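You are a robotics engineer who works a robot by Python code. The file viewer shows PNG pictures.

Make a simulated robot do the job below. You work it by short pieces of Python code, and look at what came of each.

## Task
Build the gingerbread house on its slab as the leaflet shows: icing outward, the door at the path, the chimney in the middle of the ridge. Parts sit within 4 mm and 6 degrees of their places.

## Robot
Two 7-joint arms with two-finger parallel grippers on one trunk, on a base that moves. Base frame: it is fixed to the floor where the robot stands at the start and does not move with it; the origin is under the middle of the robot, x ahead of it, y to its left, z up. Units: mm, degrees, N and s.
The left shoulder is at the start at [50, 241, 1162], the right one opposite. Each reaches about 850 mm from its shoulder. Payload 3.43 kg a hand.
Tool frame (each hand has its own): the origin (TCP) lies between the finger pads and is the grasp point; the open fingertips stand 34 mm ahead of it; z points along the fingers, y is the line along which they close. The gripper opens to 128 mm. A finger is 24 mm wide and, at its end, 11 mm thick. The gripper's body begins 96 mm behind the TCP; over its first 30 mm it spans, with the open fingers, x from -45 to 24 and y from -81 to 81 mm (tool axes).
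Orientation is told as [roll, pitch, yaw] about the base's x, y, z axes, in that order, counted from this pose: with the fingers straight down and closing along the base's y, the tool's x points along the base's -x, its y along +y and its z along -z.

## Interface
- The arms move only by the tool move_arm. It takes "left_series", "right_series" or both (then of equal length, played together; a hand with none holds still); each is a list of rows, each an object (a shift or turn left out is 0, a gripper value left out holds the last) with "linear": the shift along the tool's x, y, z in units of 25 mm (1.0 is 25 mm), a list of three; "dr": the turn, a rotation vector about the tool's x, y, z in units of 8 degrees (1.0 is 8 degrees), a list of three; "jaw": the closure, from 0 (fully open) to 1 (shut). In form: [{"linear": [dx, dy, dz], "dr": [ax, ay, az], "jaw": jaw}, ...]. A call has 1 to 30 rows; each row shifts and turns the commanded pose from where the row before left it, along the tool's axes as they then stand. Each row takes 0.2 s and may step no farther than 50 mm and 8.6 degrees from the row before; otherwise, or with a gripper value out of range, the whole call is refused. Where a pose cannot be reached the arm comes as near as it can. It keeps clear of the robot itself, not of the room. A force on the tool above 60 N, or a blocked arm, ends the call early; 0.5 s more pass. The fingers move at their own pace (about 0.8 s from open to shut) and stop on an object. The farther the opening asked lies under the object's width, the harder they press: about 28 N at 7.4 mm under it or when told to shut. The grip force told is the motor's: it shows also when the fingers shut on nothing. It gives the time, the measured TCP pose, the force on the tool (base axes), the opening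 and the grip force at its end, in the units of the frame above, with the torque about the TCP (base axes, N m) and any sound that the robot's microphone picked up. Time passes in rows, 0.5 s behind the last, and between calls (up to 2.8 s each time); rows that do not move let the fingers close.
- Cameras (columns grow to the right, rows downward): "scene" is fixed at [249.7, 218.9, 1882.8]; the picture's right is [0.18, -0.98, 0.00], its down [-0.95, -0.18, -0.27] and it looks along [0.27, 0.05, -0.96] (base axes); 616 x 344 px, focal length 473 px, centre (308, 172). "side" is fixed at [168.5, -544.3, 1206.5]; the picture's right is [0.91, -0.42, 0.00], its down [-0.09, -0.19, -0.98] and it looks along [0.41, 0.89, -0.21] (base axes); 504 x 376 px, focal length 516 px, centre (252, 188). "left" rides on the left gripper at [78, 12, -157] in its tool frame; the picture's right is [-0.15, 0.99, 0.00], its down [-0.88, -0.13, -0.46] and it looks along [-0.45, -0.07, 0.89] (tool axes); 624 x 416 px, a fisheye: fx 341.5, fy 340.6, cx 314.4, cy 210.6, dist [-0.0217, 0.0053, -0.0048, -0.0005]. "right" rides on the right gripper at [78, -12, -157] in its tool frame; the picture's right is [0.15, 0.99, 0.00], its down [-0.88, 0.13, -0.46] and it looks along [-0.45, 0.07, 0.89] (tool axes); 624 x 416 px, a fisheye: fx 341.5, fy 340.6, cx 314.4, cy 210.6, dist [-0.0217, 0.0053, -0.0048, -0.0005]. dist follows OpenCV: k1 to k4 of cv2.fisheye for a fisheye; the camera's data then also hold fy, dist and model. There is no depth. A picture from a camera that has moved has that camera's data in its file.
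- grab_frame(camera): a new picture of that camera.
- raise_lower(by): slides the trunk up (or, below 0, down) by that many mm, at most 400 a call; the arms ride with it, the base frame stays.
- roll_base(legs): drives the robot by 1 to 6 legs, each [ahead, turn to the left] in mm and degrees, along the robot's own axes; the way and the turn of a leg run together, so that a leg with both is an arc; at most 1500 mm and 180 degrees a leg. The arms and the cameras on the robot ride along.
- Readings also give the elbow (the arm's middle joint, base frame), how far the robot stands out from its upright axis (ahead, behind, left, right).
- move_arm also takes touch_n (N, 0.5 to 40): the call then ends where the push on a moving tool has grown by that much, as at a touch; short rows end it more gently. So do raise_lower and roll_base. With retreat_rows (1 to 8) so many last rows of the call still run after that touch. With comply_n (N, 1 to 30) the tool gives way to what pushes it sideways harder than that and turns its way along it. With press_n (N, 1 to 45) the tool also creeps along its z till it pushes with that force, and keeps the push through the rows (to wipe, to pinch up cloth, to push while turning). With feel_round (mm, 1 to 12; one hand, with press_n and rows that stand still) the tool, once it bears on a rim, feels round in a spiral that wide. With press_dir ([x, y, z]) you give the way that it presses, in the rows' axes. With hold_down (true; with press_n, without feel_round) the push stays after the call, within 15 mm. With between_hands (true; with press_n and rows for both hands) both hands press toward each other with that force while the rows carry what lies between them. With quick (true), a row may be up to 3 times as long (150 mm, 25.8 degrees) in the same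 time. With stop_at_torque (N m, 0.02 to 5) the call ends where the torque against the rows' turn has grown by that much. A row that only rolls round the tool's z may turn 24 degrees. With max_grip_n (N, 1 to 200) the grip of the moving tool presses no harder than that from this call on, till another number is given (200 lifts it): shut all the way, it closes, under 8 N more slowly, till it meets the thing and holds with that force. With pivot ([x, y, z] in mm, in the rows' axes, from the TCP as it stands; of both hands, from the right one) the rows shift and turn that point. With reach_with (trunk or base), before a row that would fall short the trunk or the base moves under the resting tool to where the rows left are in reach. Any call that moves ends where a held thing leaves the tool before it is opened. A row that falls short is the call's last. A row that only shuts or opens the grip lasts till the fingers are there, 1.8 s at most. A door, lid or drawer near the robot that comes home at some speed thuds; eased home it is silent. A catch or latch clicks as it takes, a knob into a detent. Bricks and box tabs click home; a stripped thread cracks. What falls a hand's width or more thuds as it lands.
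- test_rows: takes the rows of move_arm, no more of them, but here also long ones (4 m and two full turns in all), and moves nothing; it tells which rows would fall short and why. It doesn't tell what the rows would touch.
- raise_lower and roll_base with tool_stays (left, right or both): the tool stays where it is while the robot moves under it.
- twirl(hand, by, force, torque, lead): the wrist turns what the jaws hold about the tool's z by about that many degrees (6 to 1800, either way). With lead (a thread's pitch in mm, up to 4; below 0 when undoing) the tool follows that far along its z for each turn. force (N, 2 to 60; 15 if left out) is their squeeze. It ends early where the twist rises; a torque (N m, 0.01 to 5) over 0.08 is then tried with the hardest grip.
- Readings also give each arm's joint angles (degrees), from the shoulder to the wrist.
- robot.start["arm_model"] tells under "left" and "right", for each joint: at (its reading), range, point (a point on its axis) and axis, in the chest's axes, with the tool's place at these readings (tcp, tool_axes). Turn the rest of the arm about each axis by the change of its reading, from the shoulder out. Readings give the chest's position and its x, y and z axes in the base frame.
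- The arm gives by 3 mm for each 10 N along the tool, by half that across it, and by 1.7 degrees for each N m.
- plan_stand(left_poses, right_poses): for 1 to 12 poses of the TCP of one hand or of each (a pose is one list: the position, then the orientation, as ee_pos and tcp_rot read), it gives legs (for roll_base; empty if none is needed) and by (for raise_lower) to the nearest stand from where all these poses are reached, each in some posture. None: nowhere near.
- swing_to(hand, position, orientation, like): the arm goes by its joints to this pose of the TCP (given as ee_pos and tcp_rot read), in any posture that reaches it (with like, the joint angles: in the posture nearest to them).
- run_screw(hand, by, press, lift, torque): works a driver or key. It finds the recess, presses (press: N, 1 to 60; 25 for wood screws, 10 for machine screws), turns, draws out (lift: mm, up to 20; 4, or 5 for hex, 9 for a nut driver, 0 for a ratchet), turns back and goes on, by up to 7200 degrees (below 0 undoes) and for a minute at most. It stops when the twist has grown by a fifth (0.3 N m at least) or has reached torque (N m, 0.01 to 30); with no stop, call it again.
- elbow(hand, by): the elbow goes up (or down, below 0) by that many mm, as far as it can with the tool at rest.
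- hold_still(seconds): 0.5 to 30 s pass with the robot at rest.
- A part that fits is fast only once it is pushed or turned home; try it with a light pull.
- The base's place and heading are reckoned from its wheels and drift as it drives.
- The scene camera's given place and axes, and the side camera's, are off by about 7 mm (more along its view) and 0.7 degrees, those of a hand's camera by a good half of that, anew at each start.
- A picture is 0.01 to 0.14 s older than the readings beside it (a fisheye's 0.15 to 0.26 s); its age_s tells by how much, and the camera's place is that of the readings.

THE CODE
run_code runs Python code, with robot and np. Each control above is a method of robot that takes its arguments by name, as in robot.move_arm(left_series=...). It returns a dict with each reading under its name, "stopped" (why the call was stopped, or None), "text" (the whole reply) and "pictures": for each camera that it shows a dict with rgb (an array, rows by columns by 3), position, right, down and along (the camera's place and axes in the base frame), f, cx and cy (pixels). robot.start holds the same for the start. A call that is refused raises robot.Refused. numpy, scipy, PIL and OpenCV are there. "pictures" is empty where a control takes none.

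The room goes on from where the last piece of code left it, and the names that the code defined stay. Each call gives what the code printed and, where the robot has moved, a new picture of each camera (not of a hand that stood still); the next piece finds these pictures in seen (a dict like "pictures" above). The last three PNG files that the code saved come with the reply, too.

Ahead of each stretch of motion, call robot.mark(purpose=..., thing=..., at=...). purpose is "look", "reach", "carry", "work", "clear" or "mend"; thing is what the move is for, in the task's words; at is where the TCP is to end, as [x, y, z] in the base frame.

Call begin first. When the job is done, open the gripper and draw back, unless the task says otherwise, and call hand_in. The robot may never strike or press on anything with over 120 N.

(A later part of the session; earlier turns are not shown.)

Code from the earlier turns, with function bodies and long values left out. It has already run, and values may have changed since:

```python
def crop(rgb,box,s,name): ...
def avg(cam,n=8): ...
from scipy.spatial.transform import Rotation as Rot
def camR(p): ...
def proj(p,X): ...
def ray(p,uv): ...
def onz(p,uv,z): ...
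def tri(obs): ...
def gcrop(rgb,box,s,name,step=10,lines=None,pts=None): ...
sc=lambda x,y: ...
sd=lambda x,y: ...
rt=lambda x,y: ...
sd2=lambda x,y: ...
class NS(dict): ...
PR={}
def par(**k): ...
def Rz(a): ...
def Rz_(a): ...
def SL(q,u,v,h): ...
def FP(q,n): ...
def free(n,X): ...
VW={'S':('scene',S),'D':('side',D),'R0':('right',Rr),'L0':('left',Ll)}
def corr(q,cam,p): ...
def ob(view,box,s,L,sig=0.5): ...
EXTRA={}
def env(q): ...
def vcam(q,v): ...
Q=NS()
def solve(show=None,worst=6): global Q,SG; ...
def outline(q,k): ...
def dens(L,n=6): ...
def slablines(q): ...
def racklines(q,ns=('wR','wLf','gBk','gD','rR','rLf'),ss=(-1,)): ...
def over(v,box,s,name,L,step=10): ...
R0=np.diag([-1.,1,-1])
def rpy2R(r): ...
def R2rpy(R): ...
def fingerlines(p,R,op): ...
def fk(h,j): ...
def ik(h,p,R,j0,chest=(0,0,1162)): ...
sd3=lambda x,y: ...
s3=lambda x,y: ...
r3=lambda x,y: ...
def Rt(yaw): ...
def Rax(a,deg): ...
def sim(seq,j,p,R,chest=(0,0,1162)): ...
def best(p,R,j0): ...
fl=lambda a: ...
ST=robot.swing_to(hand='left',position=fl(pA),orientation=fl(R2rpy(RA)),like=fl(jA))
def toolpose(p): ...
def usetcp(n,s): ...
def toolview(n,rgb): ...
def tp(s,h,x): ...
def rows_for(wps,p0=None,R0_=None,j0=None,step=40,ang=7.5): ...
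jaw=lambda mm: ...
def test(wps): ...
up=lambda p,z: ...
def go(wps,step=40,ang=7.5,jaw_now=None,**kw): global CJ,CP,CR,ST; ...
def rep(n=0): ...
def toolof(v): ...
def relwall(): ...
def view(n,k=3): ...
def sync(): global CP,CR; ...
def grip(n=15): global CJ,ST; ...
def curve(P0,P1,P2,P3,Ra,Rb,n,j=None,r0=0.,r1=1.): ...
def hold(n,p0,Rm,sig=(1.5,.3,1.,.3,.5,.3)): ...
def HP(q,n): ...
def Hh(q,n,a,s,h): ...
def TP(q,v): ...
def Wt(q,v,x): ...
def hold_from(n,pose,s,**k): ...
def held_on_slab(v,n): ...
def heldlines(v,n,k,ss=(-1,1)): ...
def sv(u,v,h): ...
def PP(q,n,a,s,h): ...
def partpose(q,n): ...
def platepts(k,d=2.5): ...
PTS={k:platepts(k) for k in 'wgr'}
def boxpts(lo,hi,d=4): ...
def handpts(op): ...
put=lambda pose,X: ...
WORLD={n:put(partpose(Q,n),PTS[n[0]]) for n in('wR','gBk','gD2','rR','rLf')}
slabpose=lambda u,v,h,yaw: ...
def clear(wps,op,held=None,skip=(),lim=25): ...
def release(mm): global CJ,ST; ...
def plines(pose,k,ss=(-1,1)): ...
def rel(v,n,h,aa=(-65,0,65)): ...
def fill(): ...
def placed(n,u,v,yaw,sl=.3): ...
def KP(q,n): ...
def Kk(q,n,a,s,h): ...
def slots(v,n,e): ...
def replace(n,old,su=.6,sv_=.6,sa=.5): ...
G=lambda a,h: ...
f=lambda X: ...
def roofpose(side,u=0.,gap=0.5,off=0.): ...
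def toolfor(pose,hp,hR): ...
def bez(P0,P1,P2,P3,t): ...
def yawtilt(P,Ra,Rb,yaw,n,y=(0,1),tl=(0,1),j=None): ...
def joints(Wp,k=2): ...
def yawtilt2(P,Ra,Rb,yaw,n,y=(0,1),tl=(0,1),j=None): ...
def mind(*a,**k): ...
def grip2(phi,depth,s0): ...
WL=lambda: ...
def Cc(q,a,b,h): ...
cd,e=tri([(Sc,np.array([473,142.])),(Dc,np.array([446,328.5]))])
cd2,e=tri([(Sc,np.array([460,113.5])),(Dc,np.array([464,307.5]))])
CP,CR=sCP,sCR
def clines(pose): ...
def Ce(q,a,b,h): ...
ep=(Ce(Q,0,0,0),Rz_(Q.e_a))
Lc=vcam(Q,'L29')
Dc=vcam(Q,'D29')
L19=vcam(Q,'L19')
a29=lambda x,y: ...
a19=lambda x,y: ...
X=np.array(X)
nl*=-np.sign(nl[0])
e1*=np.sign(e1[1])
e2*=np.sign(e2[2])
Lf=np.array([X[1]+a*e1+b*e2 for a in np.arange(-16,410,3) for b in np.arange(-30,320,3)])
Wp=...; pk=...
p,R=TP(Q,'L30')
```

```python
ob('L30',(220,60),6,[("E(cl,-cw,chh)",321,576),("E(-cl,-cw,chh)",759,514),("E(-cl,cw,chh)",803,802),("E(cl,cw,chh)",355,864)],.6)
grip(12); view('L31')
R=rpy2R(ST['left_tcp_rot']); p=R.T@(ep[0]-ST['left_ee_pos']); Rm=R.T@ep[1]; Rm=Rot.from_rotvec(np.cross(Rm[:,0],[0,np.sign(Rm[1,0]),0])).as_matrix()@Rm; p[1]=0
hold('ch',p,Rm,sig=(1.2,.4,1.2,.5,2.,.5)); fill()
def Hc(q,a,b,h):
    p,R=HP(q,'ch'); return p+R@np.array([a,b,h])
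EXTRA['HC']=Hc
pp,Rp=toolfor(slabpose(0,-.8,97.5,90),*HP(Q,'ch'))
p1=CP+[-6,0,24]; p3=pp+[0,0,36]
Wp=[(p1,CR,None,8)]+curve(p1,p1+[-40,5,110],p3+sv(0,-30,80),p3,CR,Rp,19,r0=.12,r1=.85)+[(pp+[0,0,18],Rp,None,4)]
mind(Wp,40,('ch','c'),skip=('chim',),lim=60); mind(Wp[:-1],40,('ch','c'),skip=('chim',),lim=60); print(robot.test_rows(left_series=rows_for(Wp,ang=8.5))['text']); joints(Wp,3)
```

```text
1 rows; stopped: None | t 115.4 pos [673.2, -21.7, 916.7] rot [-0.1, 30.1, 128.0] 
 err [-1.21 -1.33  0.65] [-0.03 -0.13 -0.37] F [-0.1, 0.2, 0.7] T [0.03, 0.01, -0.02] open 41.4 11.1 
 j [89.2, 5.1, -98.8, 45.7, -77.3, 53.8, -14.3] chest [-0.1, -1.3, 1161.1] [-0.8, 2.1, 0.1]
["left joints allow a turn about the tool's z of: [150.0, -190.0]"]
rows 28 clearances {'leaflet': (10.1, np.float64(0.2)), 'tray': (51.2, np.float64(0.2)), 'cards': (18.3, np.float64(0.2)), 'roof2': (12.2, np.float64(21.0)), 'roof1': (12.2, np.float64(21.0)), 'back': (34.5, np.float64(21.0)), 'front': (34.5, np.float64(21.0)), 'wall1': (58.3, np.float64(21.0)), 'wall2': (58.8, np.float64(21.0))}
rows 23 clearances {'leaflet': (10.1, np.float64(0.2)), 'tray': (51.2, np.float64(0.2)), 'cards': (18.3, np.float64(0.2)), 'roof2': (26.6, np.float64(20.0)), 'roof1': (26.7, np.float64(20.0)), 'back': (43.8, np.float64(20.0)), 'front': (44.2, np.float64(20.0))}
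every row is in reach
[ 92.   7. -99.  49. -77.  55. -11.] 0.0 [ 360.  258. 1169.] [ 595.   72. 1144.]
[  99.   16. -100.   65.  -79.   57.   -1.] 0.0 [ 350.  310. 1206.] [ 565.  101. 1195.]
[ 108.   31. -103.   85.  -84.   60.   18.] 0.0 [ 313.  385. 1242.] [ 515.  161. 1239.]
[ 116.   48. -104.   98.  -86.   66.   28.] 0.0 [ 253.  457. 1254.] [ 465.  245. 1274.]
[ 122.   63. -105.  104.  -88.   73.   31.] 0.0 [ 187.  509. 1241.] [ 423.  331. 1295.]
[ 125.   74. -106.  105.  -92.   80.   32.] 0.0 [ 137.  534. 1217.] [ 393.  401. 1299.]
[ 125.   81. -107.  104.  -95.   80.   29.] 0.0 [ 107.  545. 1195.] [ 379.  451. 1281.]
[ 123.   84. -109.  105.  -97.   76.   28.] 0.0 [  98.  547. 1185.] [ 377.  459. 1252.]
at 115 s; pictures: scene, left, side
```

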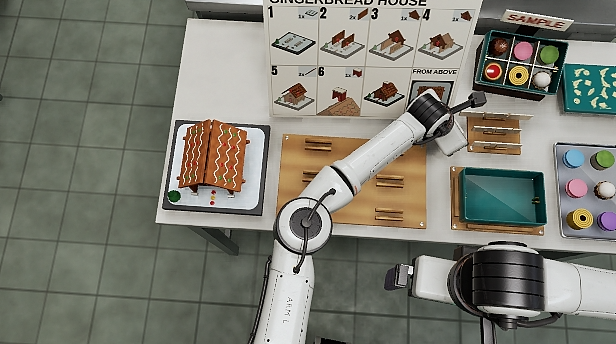

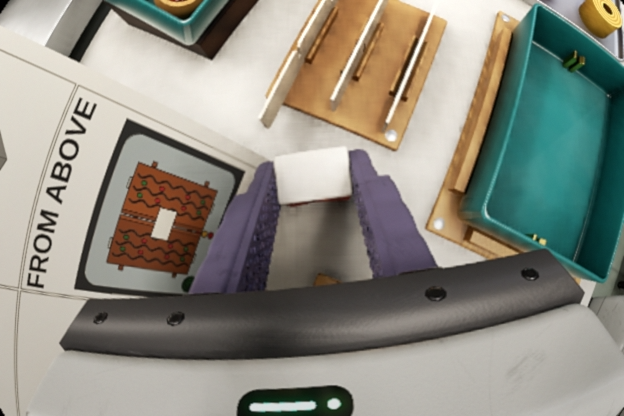

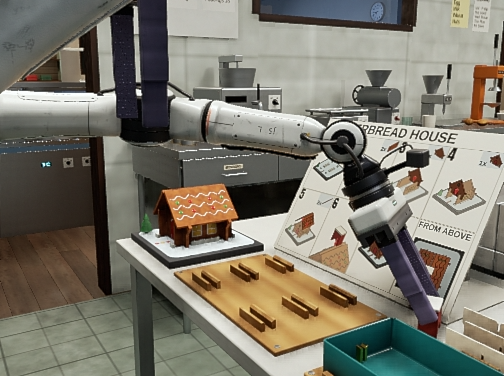

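```python
robot.mark(purpose='carry',thing='chimney',at=fl(pp))
go(Wp,ang=8.5); del WORLD['chim']
view('L32'); fill(); print(held_on_slab('L32','ch'))
def heldpose(v,n):
    p,R=TP(Q,v); hp,hR=HP(Q,n); return p+R@hp,R@hR
over('L32',(150,0,490,300),4.2,'a.png',clines(heldpose('L32','ch'))+plines(KP(Q,'k5'),'r',(-1,))+plines(heldpose('L27','r2'),'r',(-1,)),50)
gcrop(VW['L32'][1]['rgb'],(150,0,490,300),4.2,'b.png')
VW['D32']=('side',avg('side',4)); VW['S32']=('scene',avg('scene',4))
over('D32',(140,140,255,240),10,'c.png',clines(heldpose('L32','ch')))
```

```text
28 rows; stopped: None | t 121.3 pos [493.5, 471.6, 1047.5] rot [-0.2, 30.3, -173.4] 
 err [-1.08 -0.89 -0.56] [ 0.19 -0.18  0.03] F [0.5, 0.3, -0.6] T [0.01, 0.02, 0.02] open 41.4 11.1 
 j [123.6, 83.8, -109.5, 105.6, -97.5, 75.7, 28.8] chest [-0.3, -0.5, 1162.5] [-0.8, 2.1, 0.1]
["left joints allow a turn about the tool's z of: [200.0, -140.0]"]
(array([ -0.98,  -1.38, 114.99]), array([-0.2 , -0.17, 90.03]))
at 121 s; pictures: scene, left, side, a.png, b.png, c.png
```

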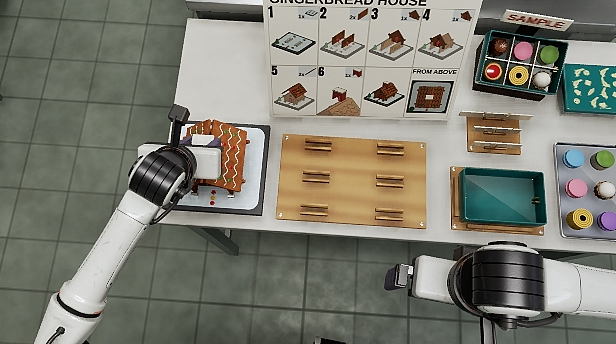

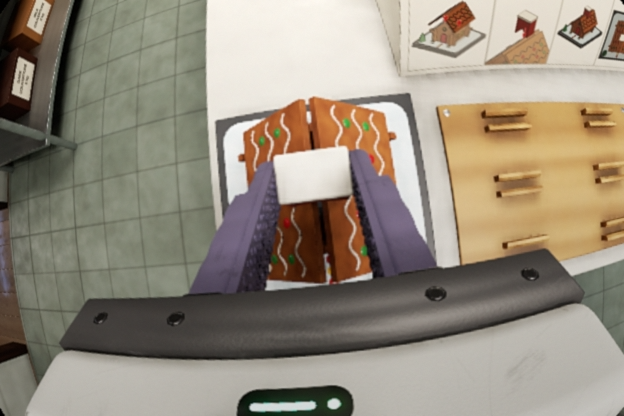

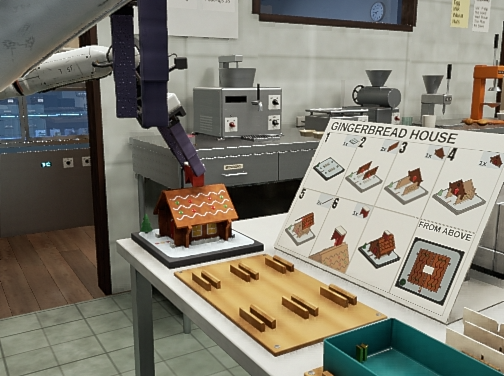

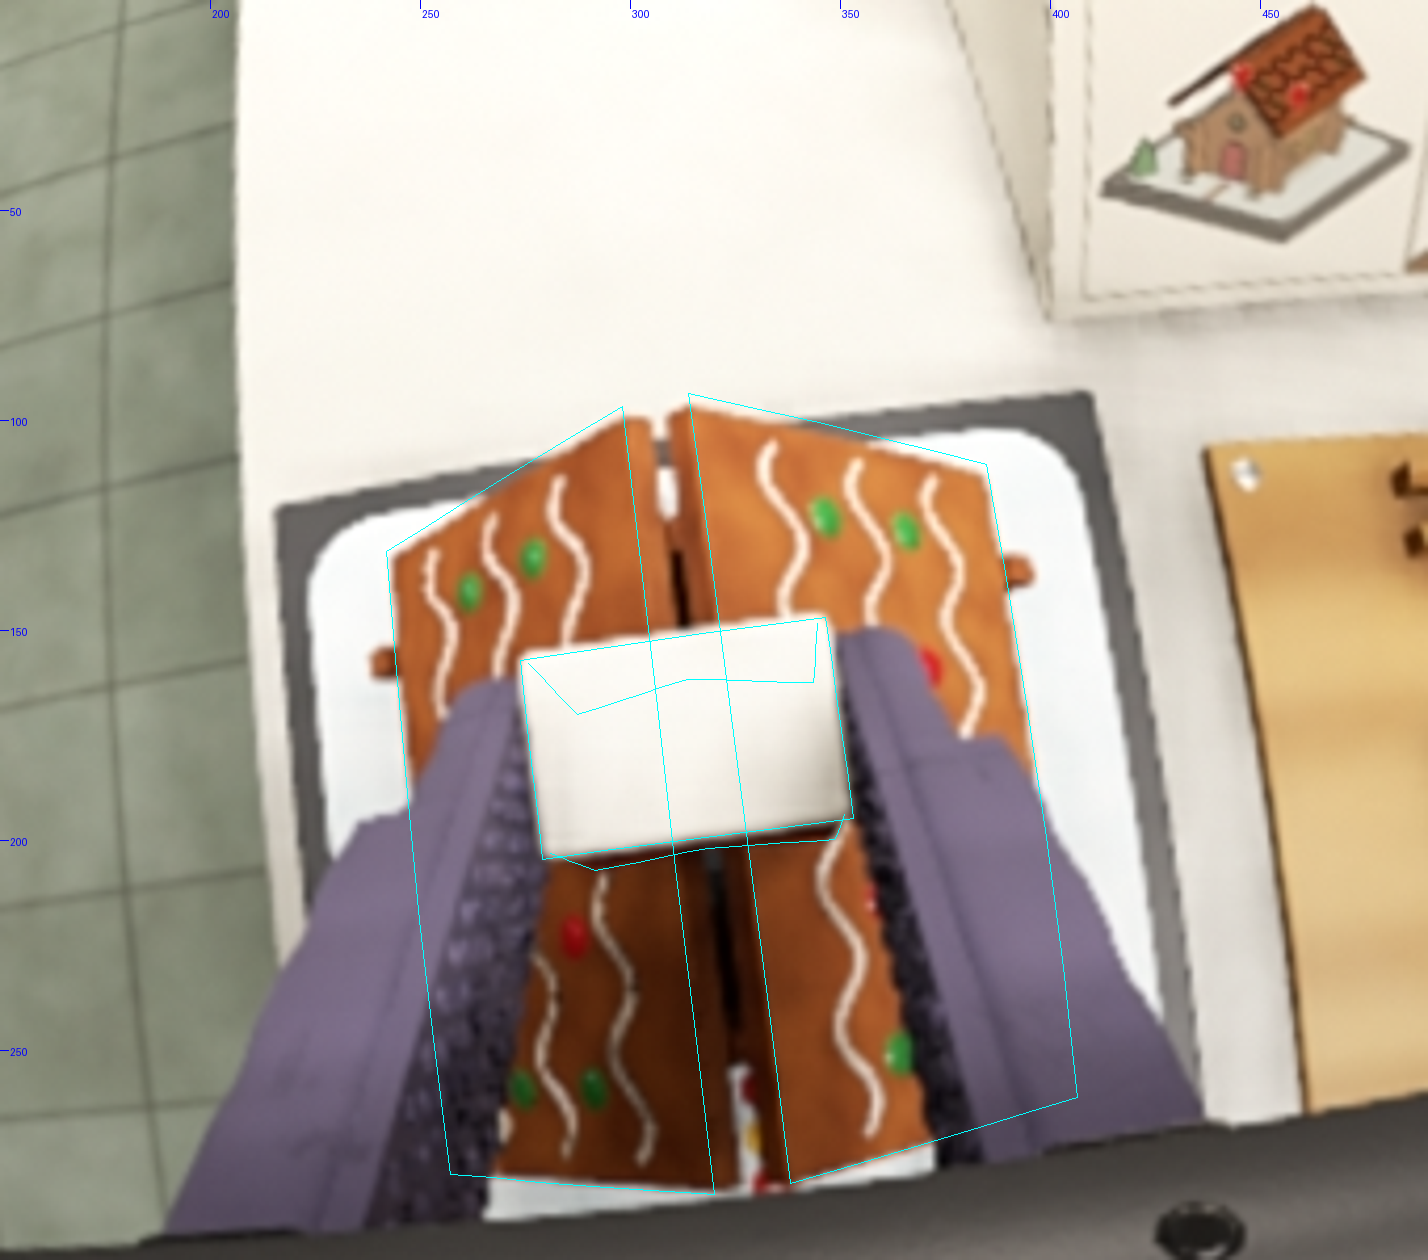

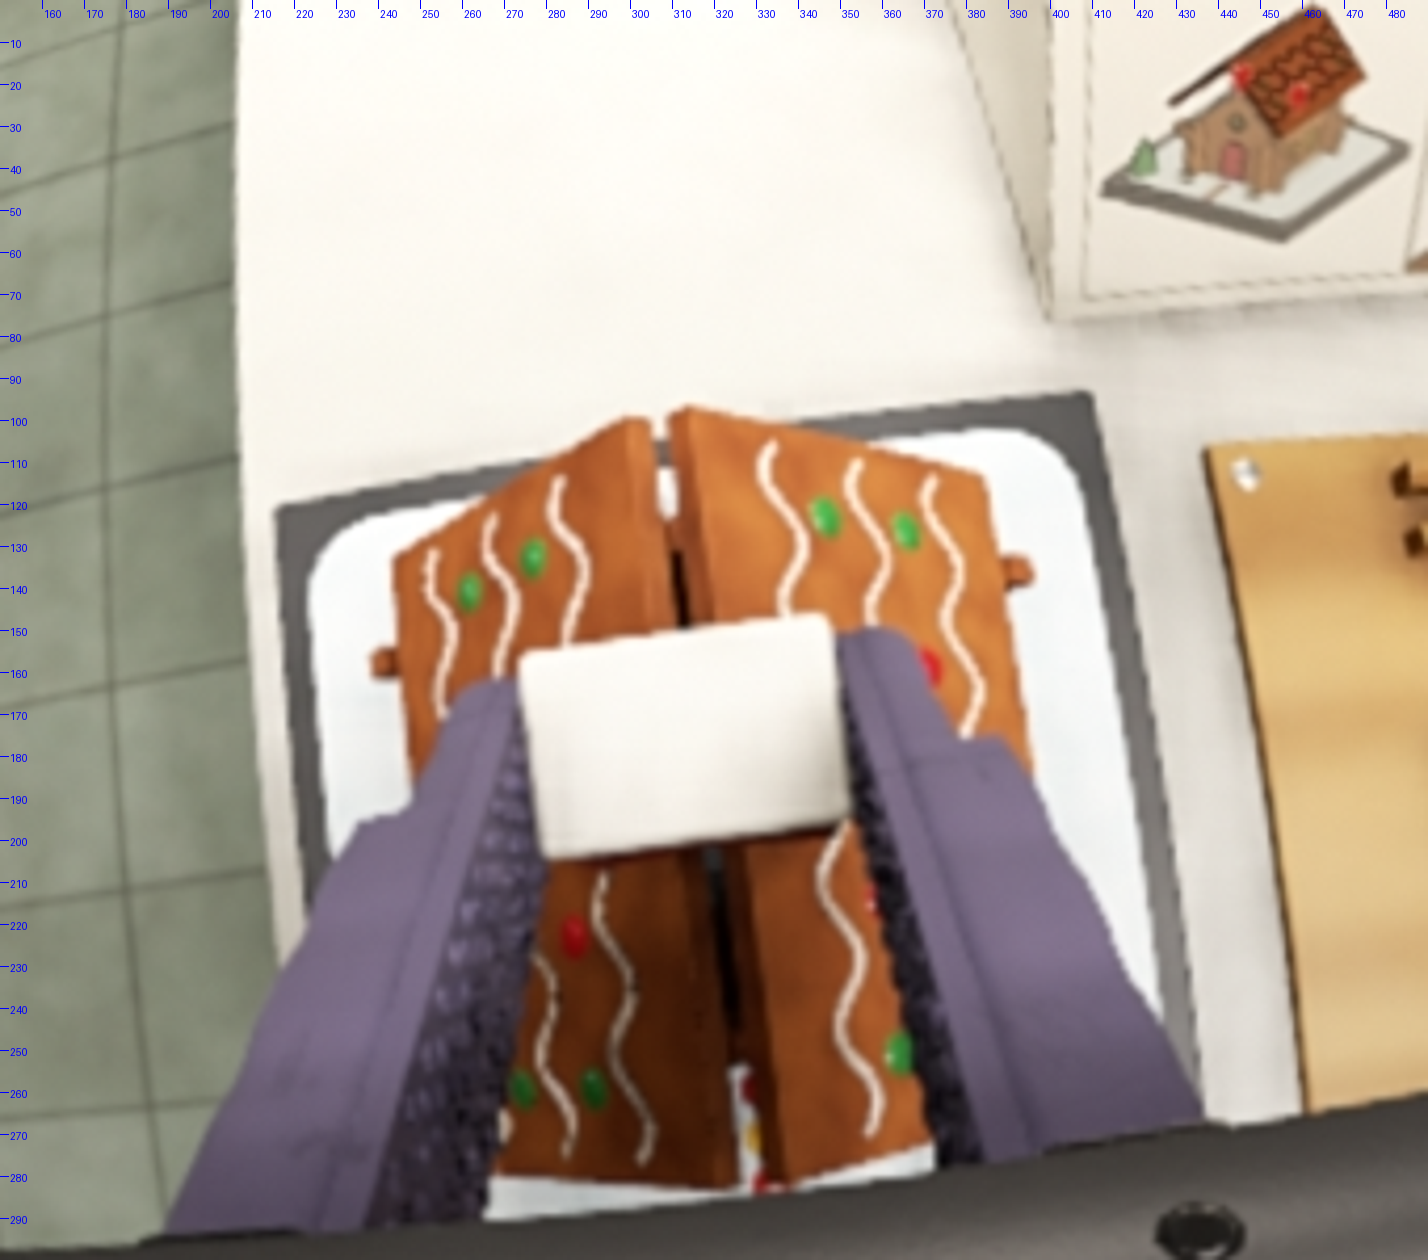

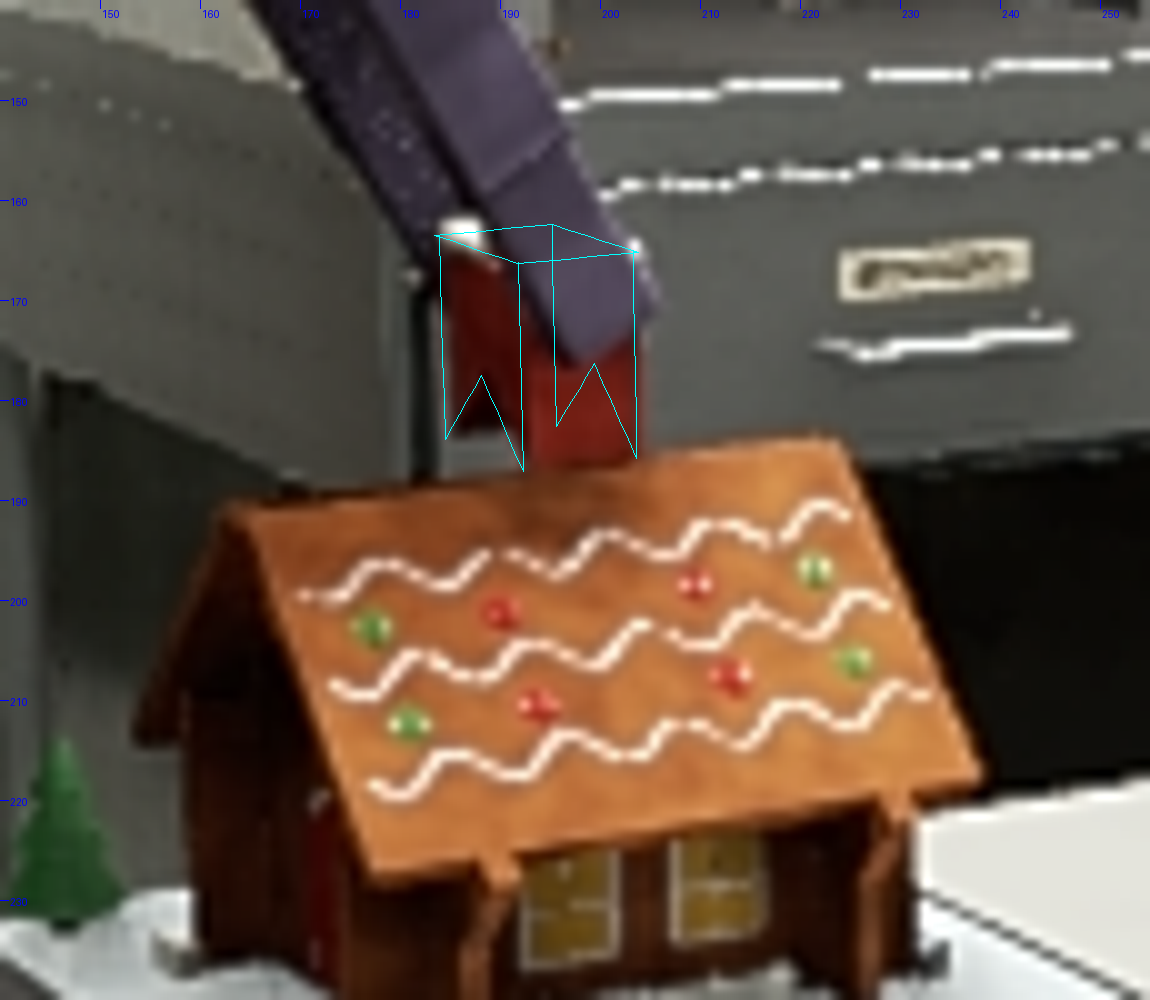

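```python
placed('k6',-.6,-64.5,89.7); PR['k6_l']=(44.85,.3); PR['k6_z']=(45.8,1); PR['k6_p']=(0,.3); fill()
ob('T',(150,0),4.2,[("HC(cl,-cw,chh)",518,654),("HC(-cl,-cw,chh)",830,611),("HC(-cl,cw,chh)",854,818),("HC(cl,cw,chh)",541,860)],.7)
ob('L32',(150,0),4.2,[("K('k5',rL,-1,rW)",624,416),("K('k5',rL,-1,0)",391,557),("K('k6',-rL,-1,rW)",690,404),("K('k6',-rL,-1,0)",986,475),("K('k6',rL,-1,rW)",790,1187),("K('k5',-rL,-1,rW)",713,1190),("B(sh,sv,-ice)",275,508),("B(sh,-sv,-ice)",1091,390),("F('sFL')",1246,475)])
ob('D',(140,140),10,[("K('k6',-rL,-1,0)",986,773),("K('k6',rL,-1,0)",376,867),("K('k6',-rL,-1,rW)",842,440),("W('L32',HC(cbl,cbw,0))",451,436),("W('L32',HC(-cbl,cbw,0))",529,470),("W('L32',HC(-cbl,-cbw,0))",645,457)],.6)
ob('S',(158,105),9,[("K('k6',-rL,-1,0)",803,239),("K('k6',rL,-1,0)",741,782),("K('k5',-rL,-1,0)",181,743),("K('k5',rL,-1,0)",261,205),("K('k5',rL,-1,rW)",454,126),("K('k6',-rL,-1,rW)",509,128)],.6)
solve(['ch','L32','k5','k6','cn','cb'],3)
print(held_on_slab('L32','ch'),'cmd-based',f(CP+CR@HP(Q,'ch')[0]))
print('ridge',f(Kk(Q,'k5',0,-1,Q.rW)),f(Kk(Q,'k6',0,-1,Q.rW)),'cap',f(Wt(Q,'L32',Hc(Q,0,0,Q.chh))))
```

```text
rms {'S': 0.24, 'D': 0.32, 'R0': 0.39, 'L0': 0.29, 'L1': 0.34, 'T': 0.47, 'L2': 0.28, 'L4': 0.44, 'L6': 0.46, 'L8': 0.5, 'L9': 0.26, 'L10': 0.24, 'L11': 0.29, 'L13': 0.35, 'L14': 0.31, 'L15': 0.36, 'L17': 0.3, 'L18': 0.24, 'L19': 0.3, 'L21': 0.25, 'L22': 0.28, 'L23': 0.21, 'L26': 0.35, 'L27': 0.35, 'L29': 0.51, 'L30': 0.13, 'L32': 0.35}
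   L8 B(rl,-ry+rg,rh) [ 1.   -1.68]
   L8 B(-rl,-ry+rg,rh) [ 0.61 -1.85]
   L4 P('wR',wL,-1,0) [-1.4  -0.87]
k5_u=-0.86±0.28; k5_v=62.69±0.23; k5_a=-90.62±0.24; k5_l=44.95±0.22; k5_z=45.78±0.45; k5_p=-0.36±0.22; chh=43.70±0.62; cbl=19.42±0.28; cbw=12.90±0.32; cn=16.93±1.28; ch_h0=0.10±0.37; ch_h1=0.04±0.21; ch_h2=0.73±0.73; ch_h3=-0.02±0.47; ch_h4=0.40±1.00; ch_h5=0.10±0.38; L32_e0=0.25±0.49; L32_e1=-0.37±0.47; L32_e2=1.66±0.60; L32_e3=0.01±0.08; L32_e4=-0.08±0.09; L32_e5=0.01±0.08; k6_u=-1.21±0.36; k6_v=-64.79±0.40; k6_a=89.90±0.29; k6_l=44.92±0.25; k6_z=46.31±0.57; k6_p=-0.03±0.27
(array([  0.34,  -1.82, 116.21]), array([-0.69, -0.2 , 89.94])) cmd-based [  0.77  -0.84 115.02]
ridge [ -0.96   5.07 109.76] [ -1.15  -7.2  110.32] cap [ -0.18  -1.97 159.9 ]
at 121 s; pictures: none, as the robot has not moved
```

```python
c0=CP.copy()
go([(c0+sv(-.5,.1,-13),CR,None,2.6),(c0+sv(-.5,.1,-16),CR,None,1.0),(c0+sv(-.5,.1,-21),CR,None,.6)],touch_n=2.5)
view('L33'); fill(); print(held_on_slab('L33','ch'))
gcrop(VW['L33'][1]['rgb'],(150,0,490,300),4.2,'b.png')
VW['D33']=('side',avg('side',4))
over('D33',(140,140,255,240),10,'c.png',clines(heldpose('L33','ch')))
```

```text
18 rows; stopped: stopped in row 14 (left hand): the force on the tool changed by as much as was asked; the commanded pose now lies on the row's line, as far along as the tool got | t 124.6 pos [493.3, 471.1, 1032.8] rot [-0.2, 30.4, -173.4] 
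 err [-0.78 -1.43  5.74] [ 0.21 -0.28  0.03] F [0.6, -0.4, 1.9] T [-0.04, -0.01, -0.05] open 41.4 10.6 
 j [121.7, 84.8, -110.1, 106.6, -98.7, 73.5, 29.3] chest [-0.5, -0.6, 1162.5] [-0.8, 2.1, 0.1]
["left joints allow a turn about the tool's z of: [200.0, -140.0]", "stopped in row 14 (left hand): the force on the tool changed by as much as was asked; the commanded pose now lies on the row's line, as far along as the tool got"]
(array([-0.37, -1.89, 99.84]), array([-0.7 , -0.21, 89.93]))
at 125 s; pictures: scene, left, side, b.png, c.png
```

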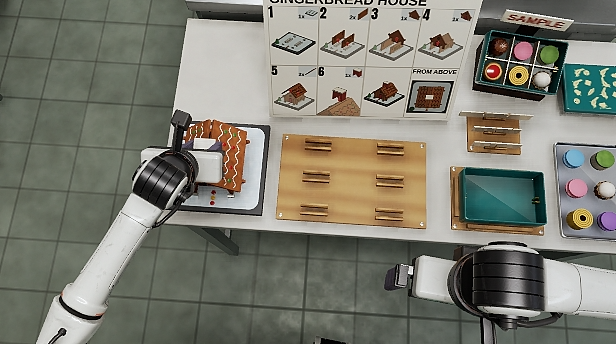

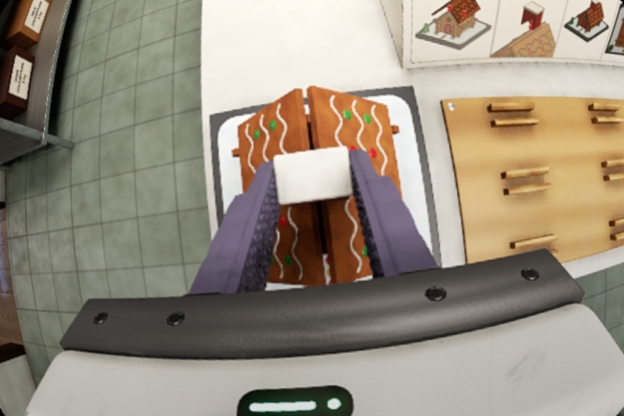

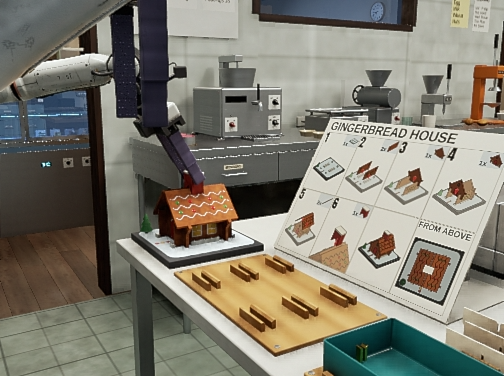

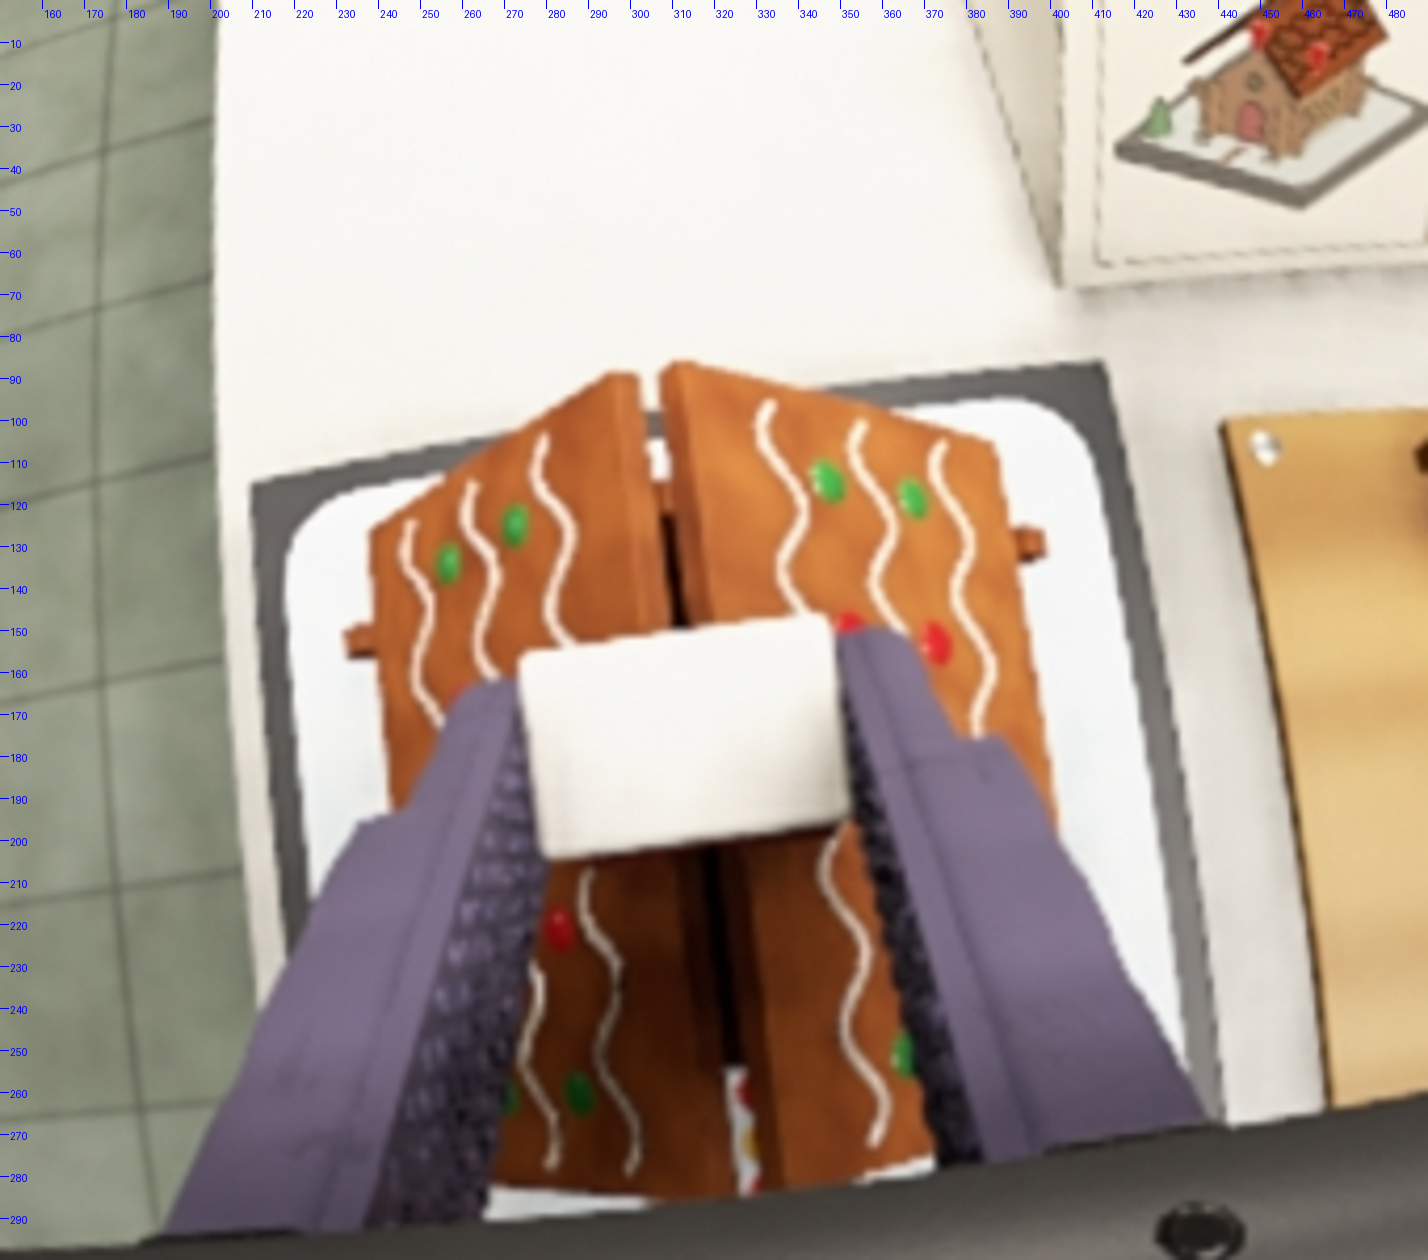

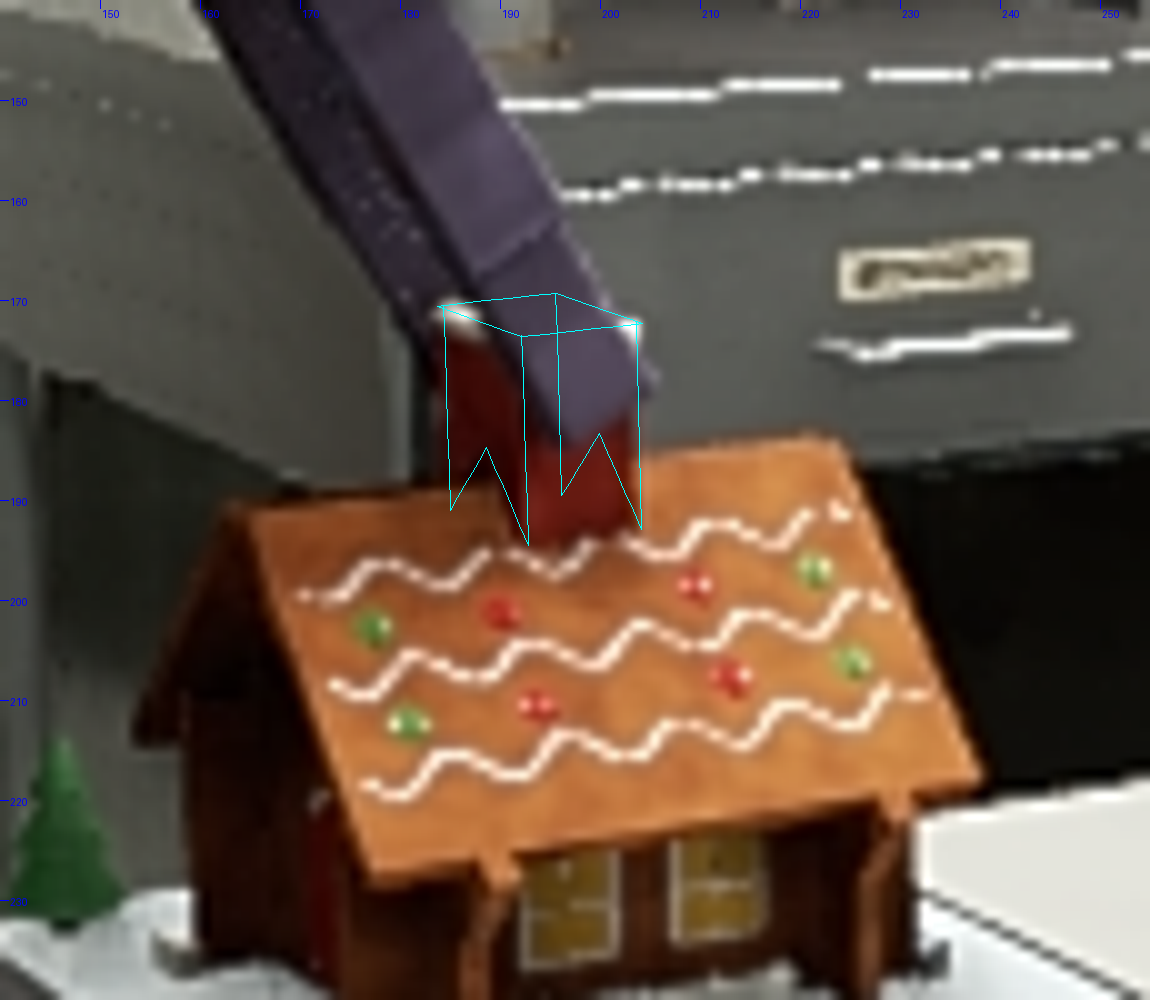

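```python
CP[2]=1032.6
p1=CP+[0,0,34]+sv(-6,0,0); p3=CP+sv(-115,25,85)
robot.mark(purpose='clear',thing='chimney',at=fl(p3))
release(64)
Wp=[(p1,CR,None,12)]+[(w[0],w[1],0.,49) for w in curve(p1,p1+sv(-10,0,30),p3+sv(40,-10,-5),p3,CR,CR,6)]
go(Wp)
view('L34'); fill()
VW['D34']=('side',avg('side',4)); VW['S34']=('scene',avg('scene',4))
gcrop(VW['L34'][1]['rgb'],(210,0,470,220),5.5,'a.png')
over('D34',(130,155,265,270),9,'c.png',clines(slabpose(0,0,99.5,90)))
over('S34',(158,105,278,222),9,'b.png',clines(slabpose(0,0,99.5,90))[:1])
```

```text
1 rows; stopped: None | t 125.3 pos [493.2, 471.2, 1032.8] rot [-0.2, 30.3, -173.4] 
 err [-0.88 -1.33  0.2 ] [ 0.19 -0.18  0.03] F [0.4, -0.4, -0.2] T [0.01, 0.01, -0.03] open 64.5 0.0 
 j [121.7, 84.8, -110.1, 106.7, -98.7, 73.5, 29.3] chest [-0.4, -0.5, 1162.5] [-0.8, 2.1, 0.1]
["left joints allow a turn about the tool's z of: [200.0, -140.0]"]
9 rows; stopped: None | t 127.6 pos [375.1, 484.5, 1117.8] rot [-0.1, 30.4, -173.5] 
 err [-1.85  0.5   0.2 ] [ 0.12 -0.29 -0.12] F [-0.6, -0.4, -0.2] T [-0.04, 0.04, 0.0] open 128.0 0.1 
 j [131.0, 99.1, -93.2, 118.4, -91.2, 98.5, 24.7] chest [-0.2, -0.5, 1162.5] [-0.8, 2.1, 0.1]
["left joints allow a turn about the tool's z of: [190.0, -140.0]"]
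at 128 s; pictures: scene, left, side, a.png, c.png, b.png
```

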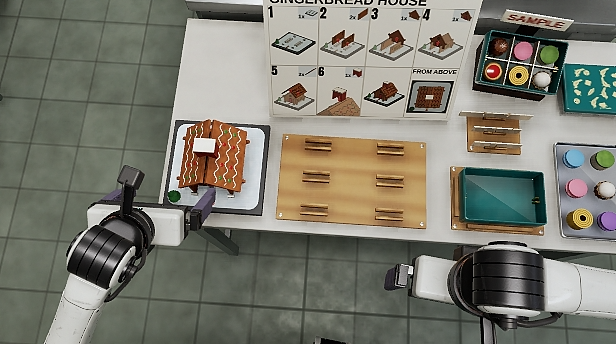

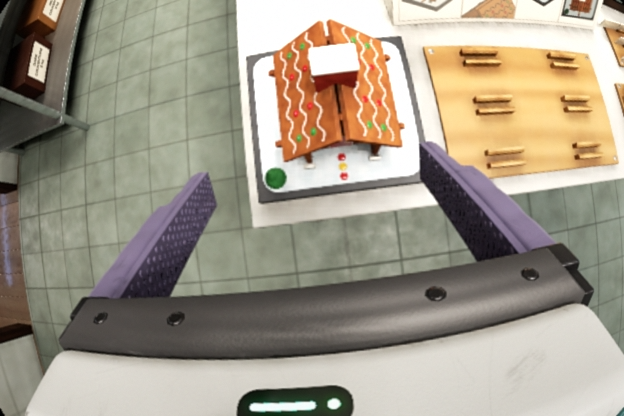

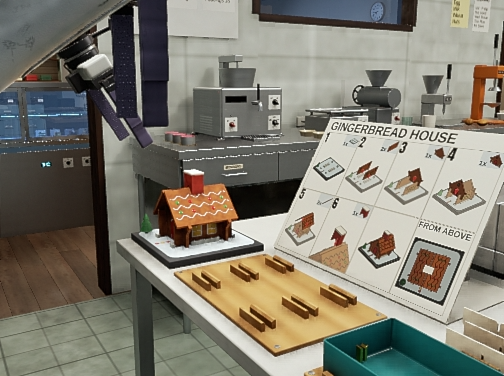

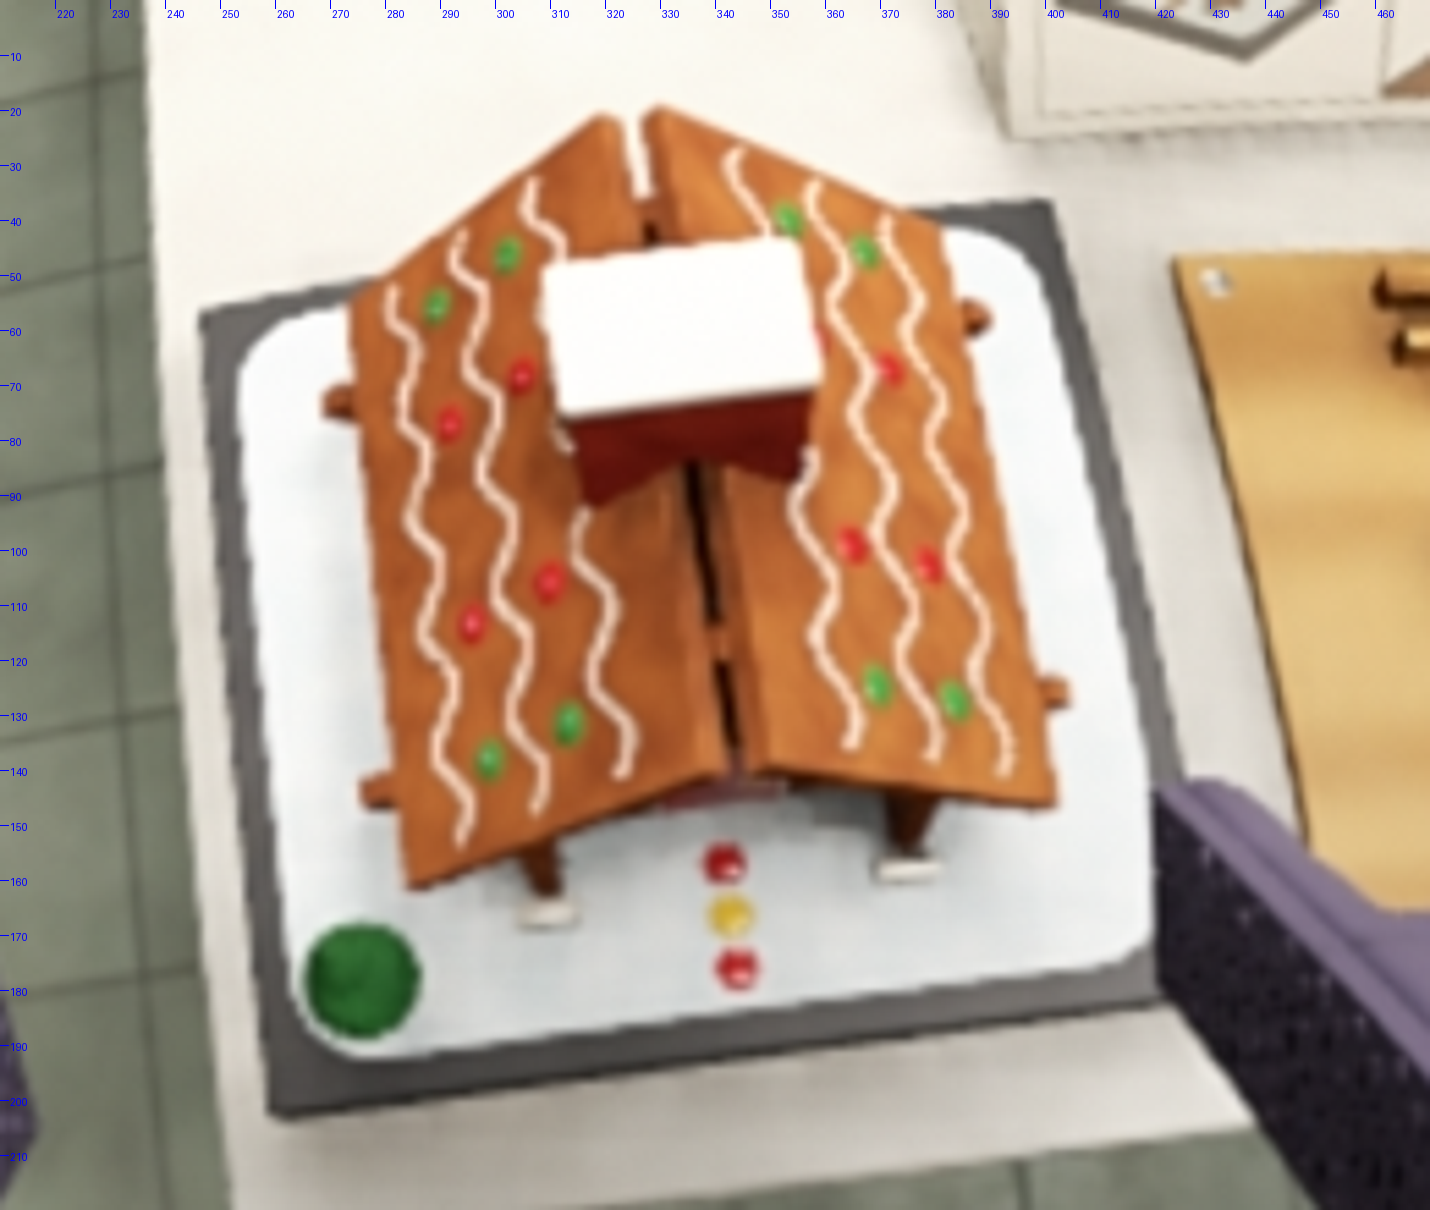

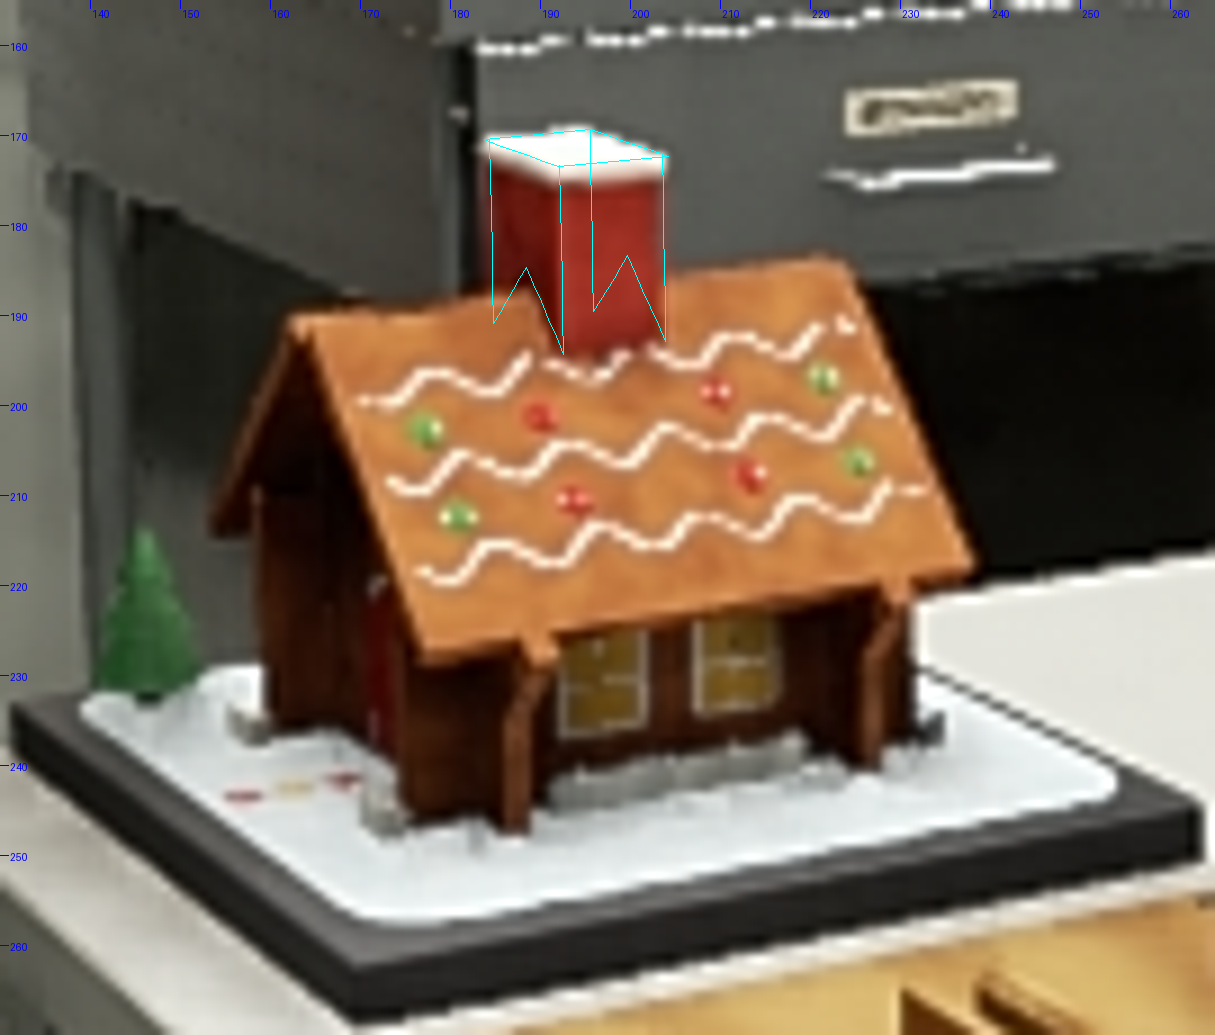

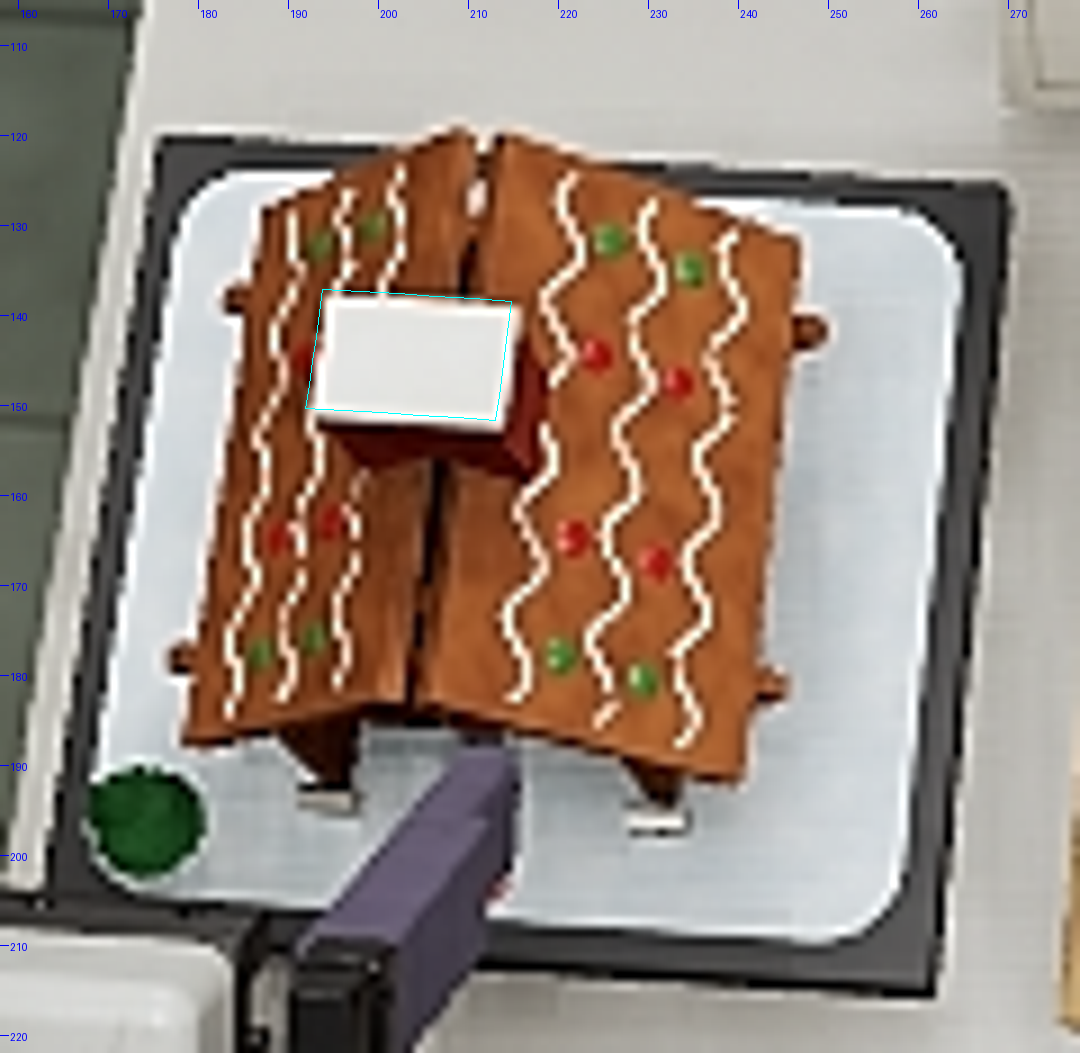

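```python
from PIL import Image
for cam in ["scene","side","left"]:
    r = robot.grab_frame(camera=cam)
    p = r["pictures"][cam]
    im = Image.fromarray(np.asarray(p["rgb"]).astype(np.uint8))
    im = im.resize((im.width*2, im.height*2), Image.LANCZOS)
    im.save(f"final_{cam}.png")
print(r["text"][:1200])
```

```text
taken
at 128 s; pictures: final_scene.png, final_side.png, final_left.png
```

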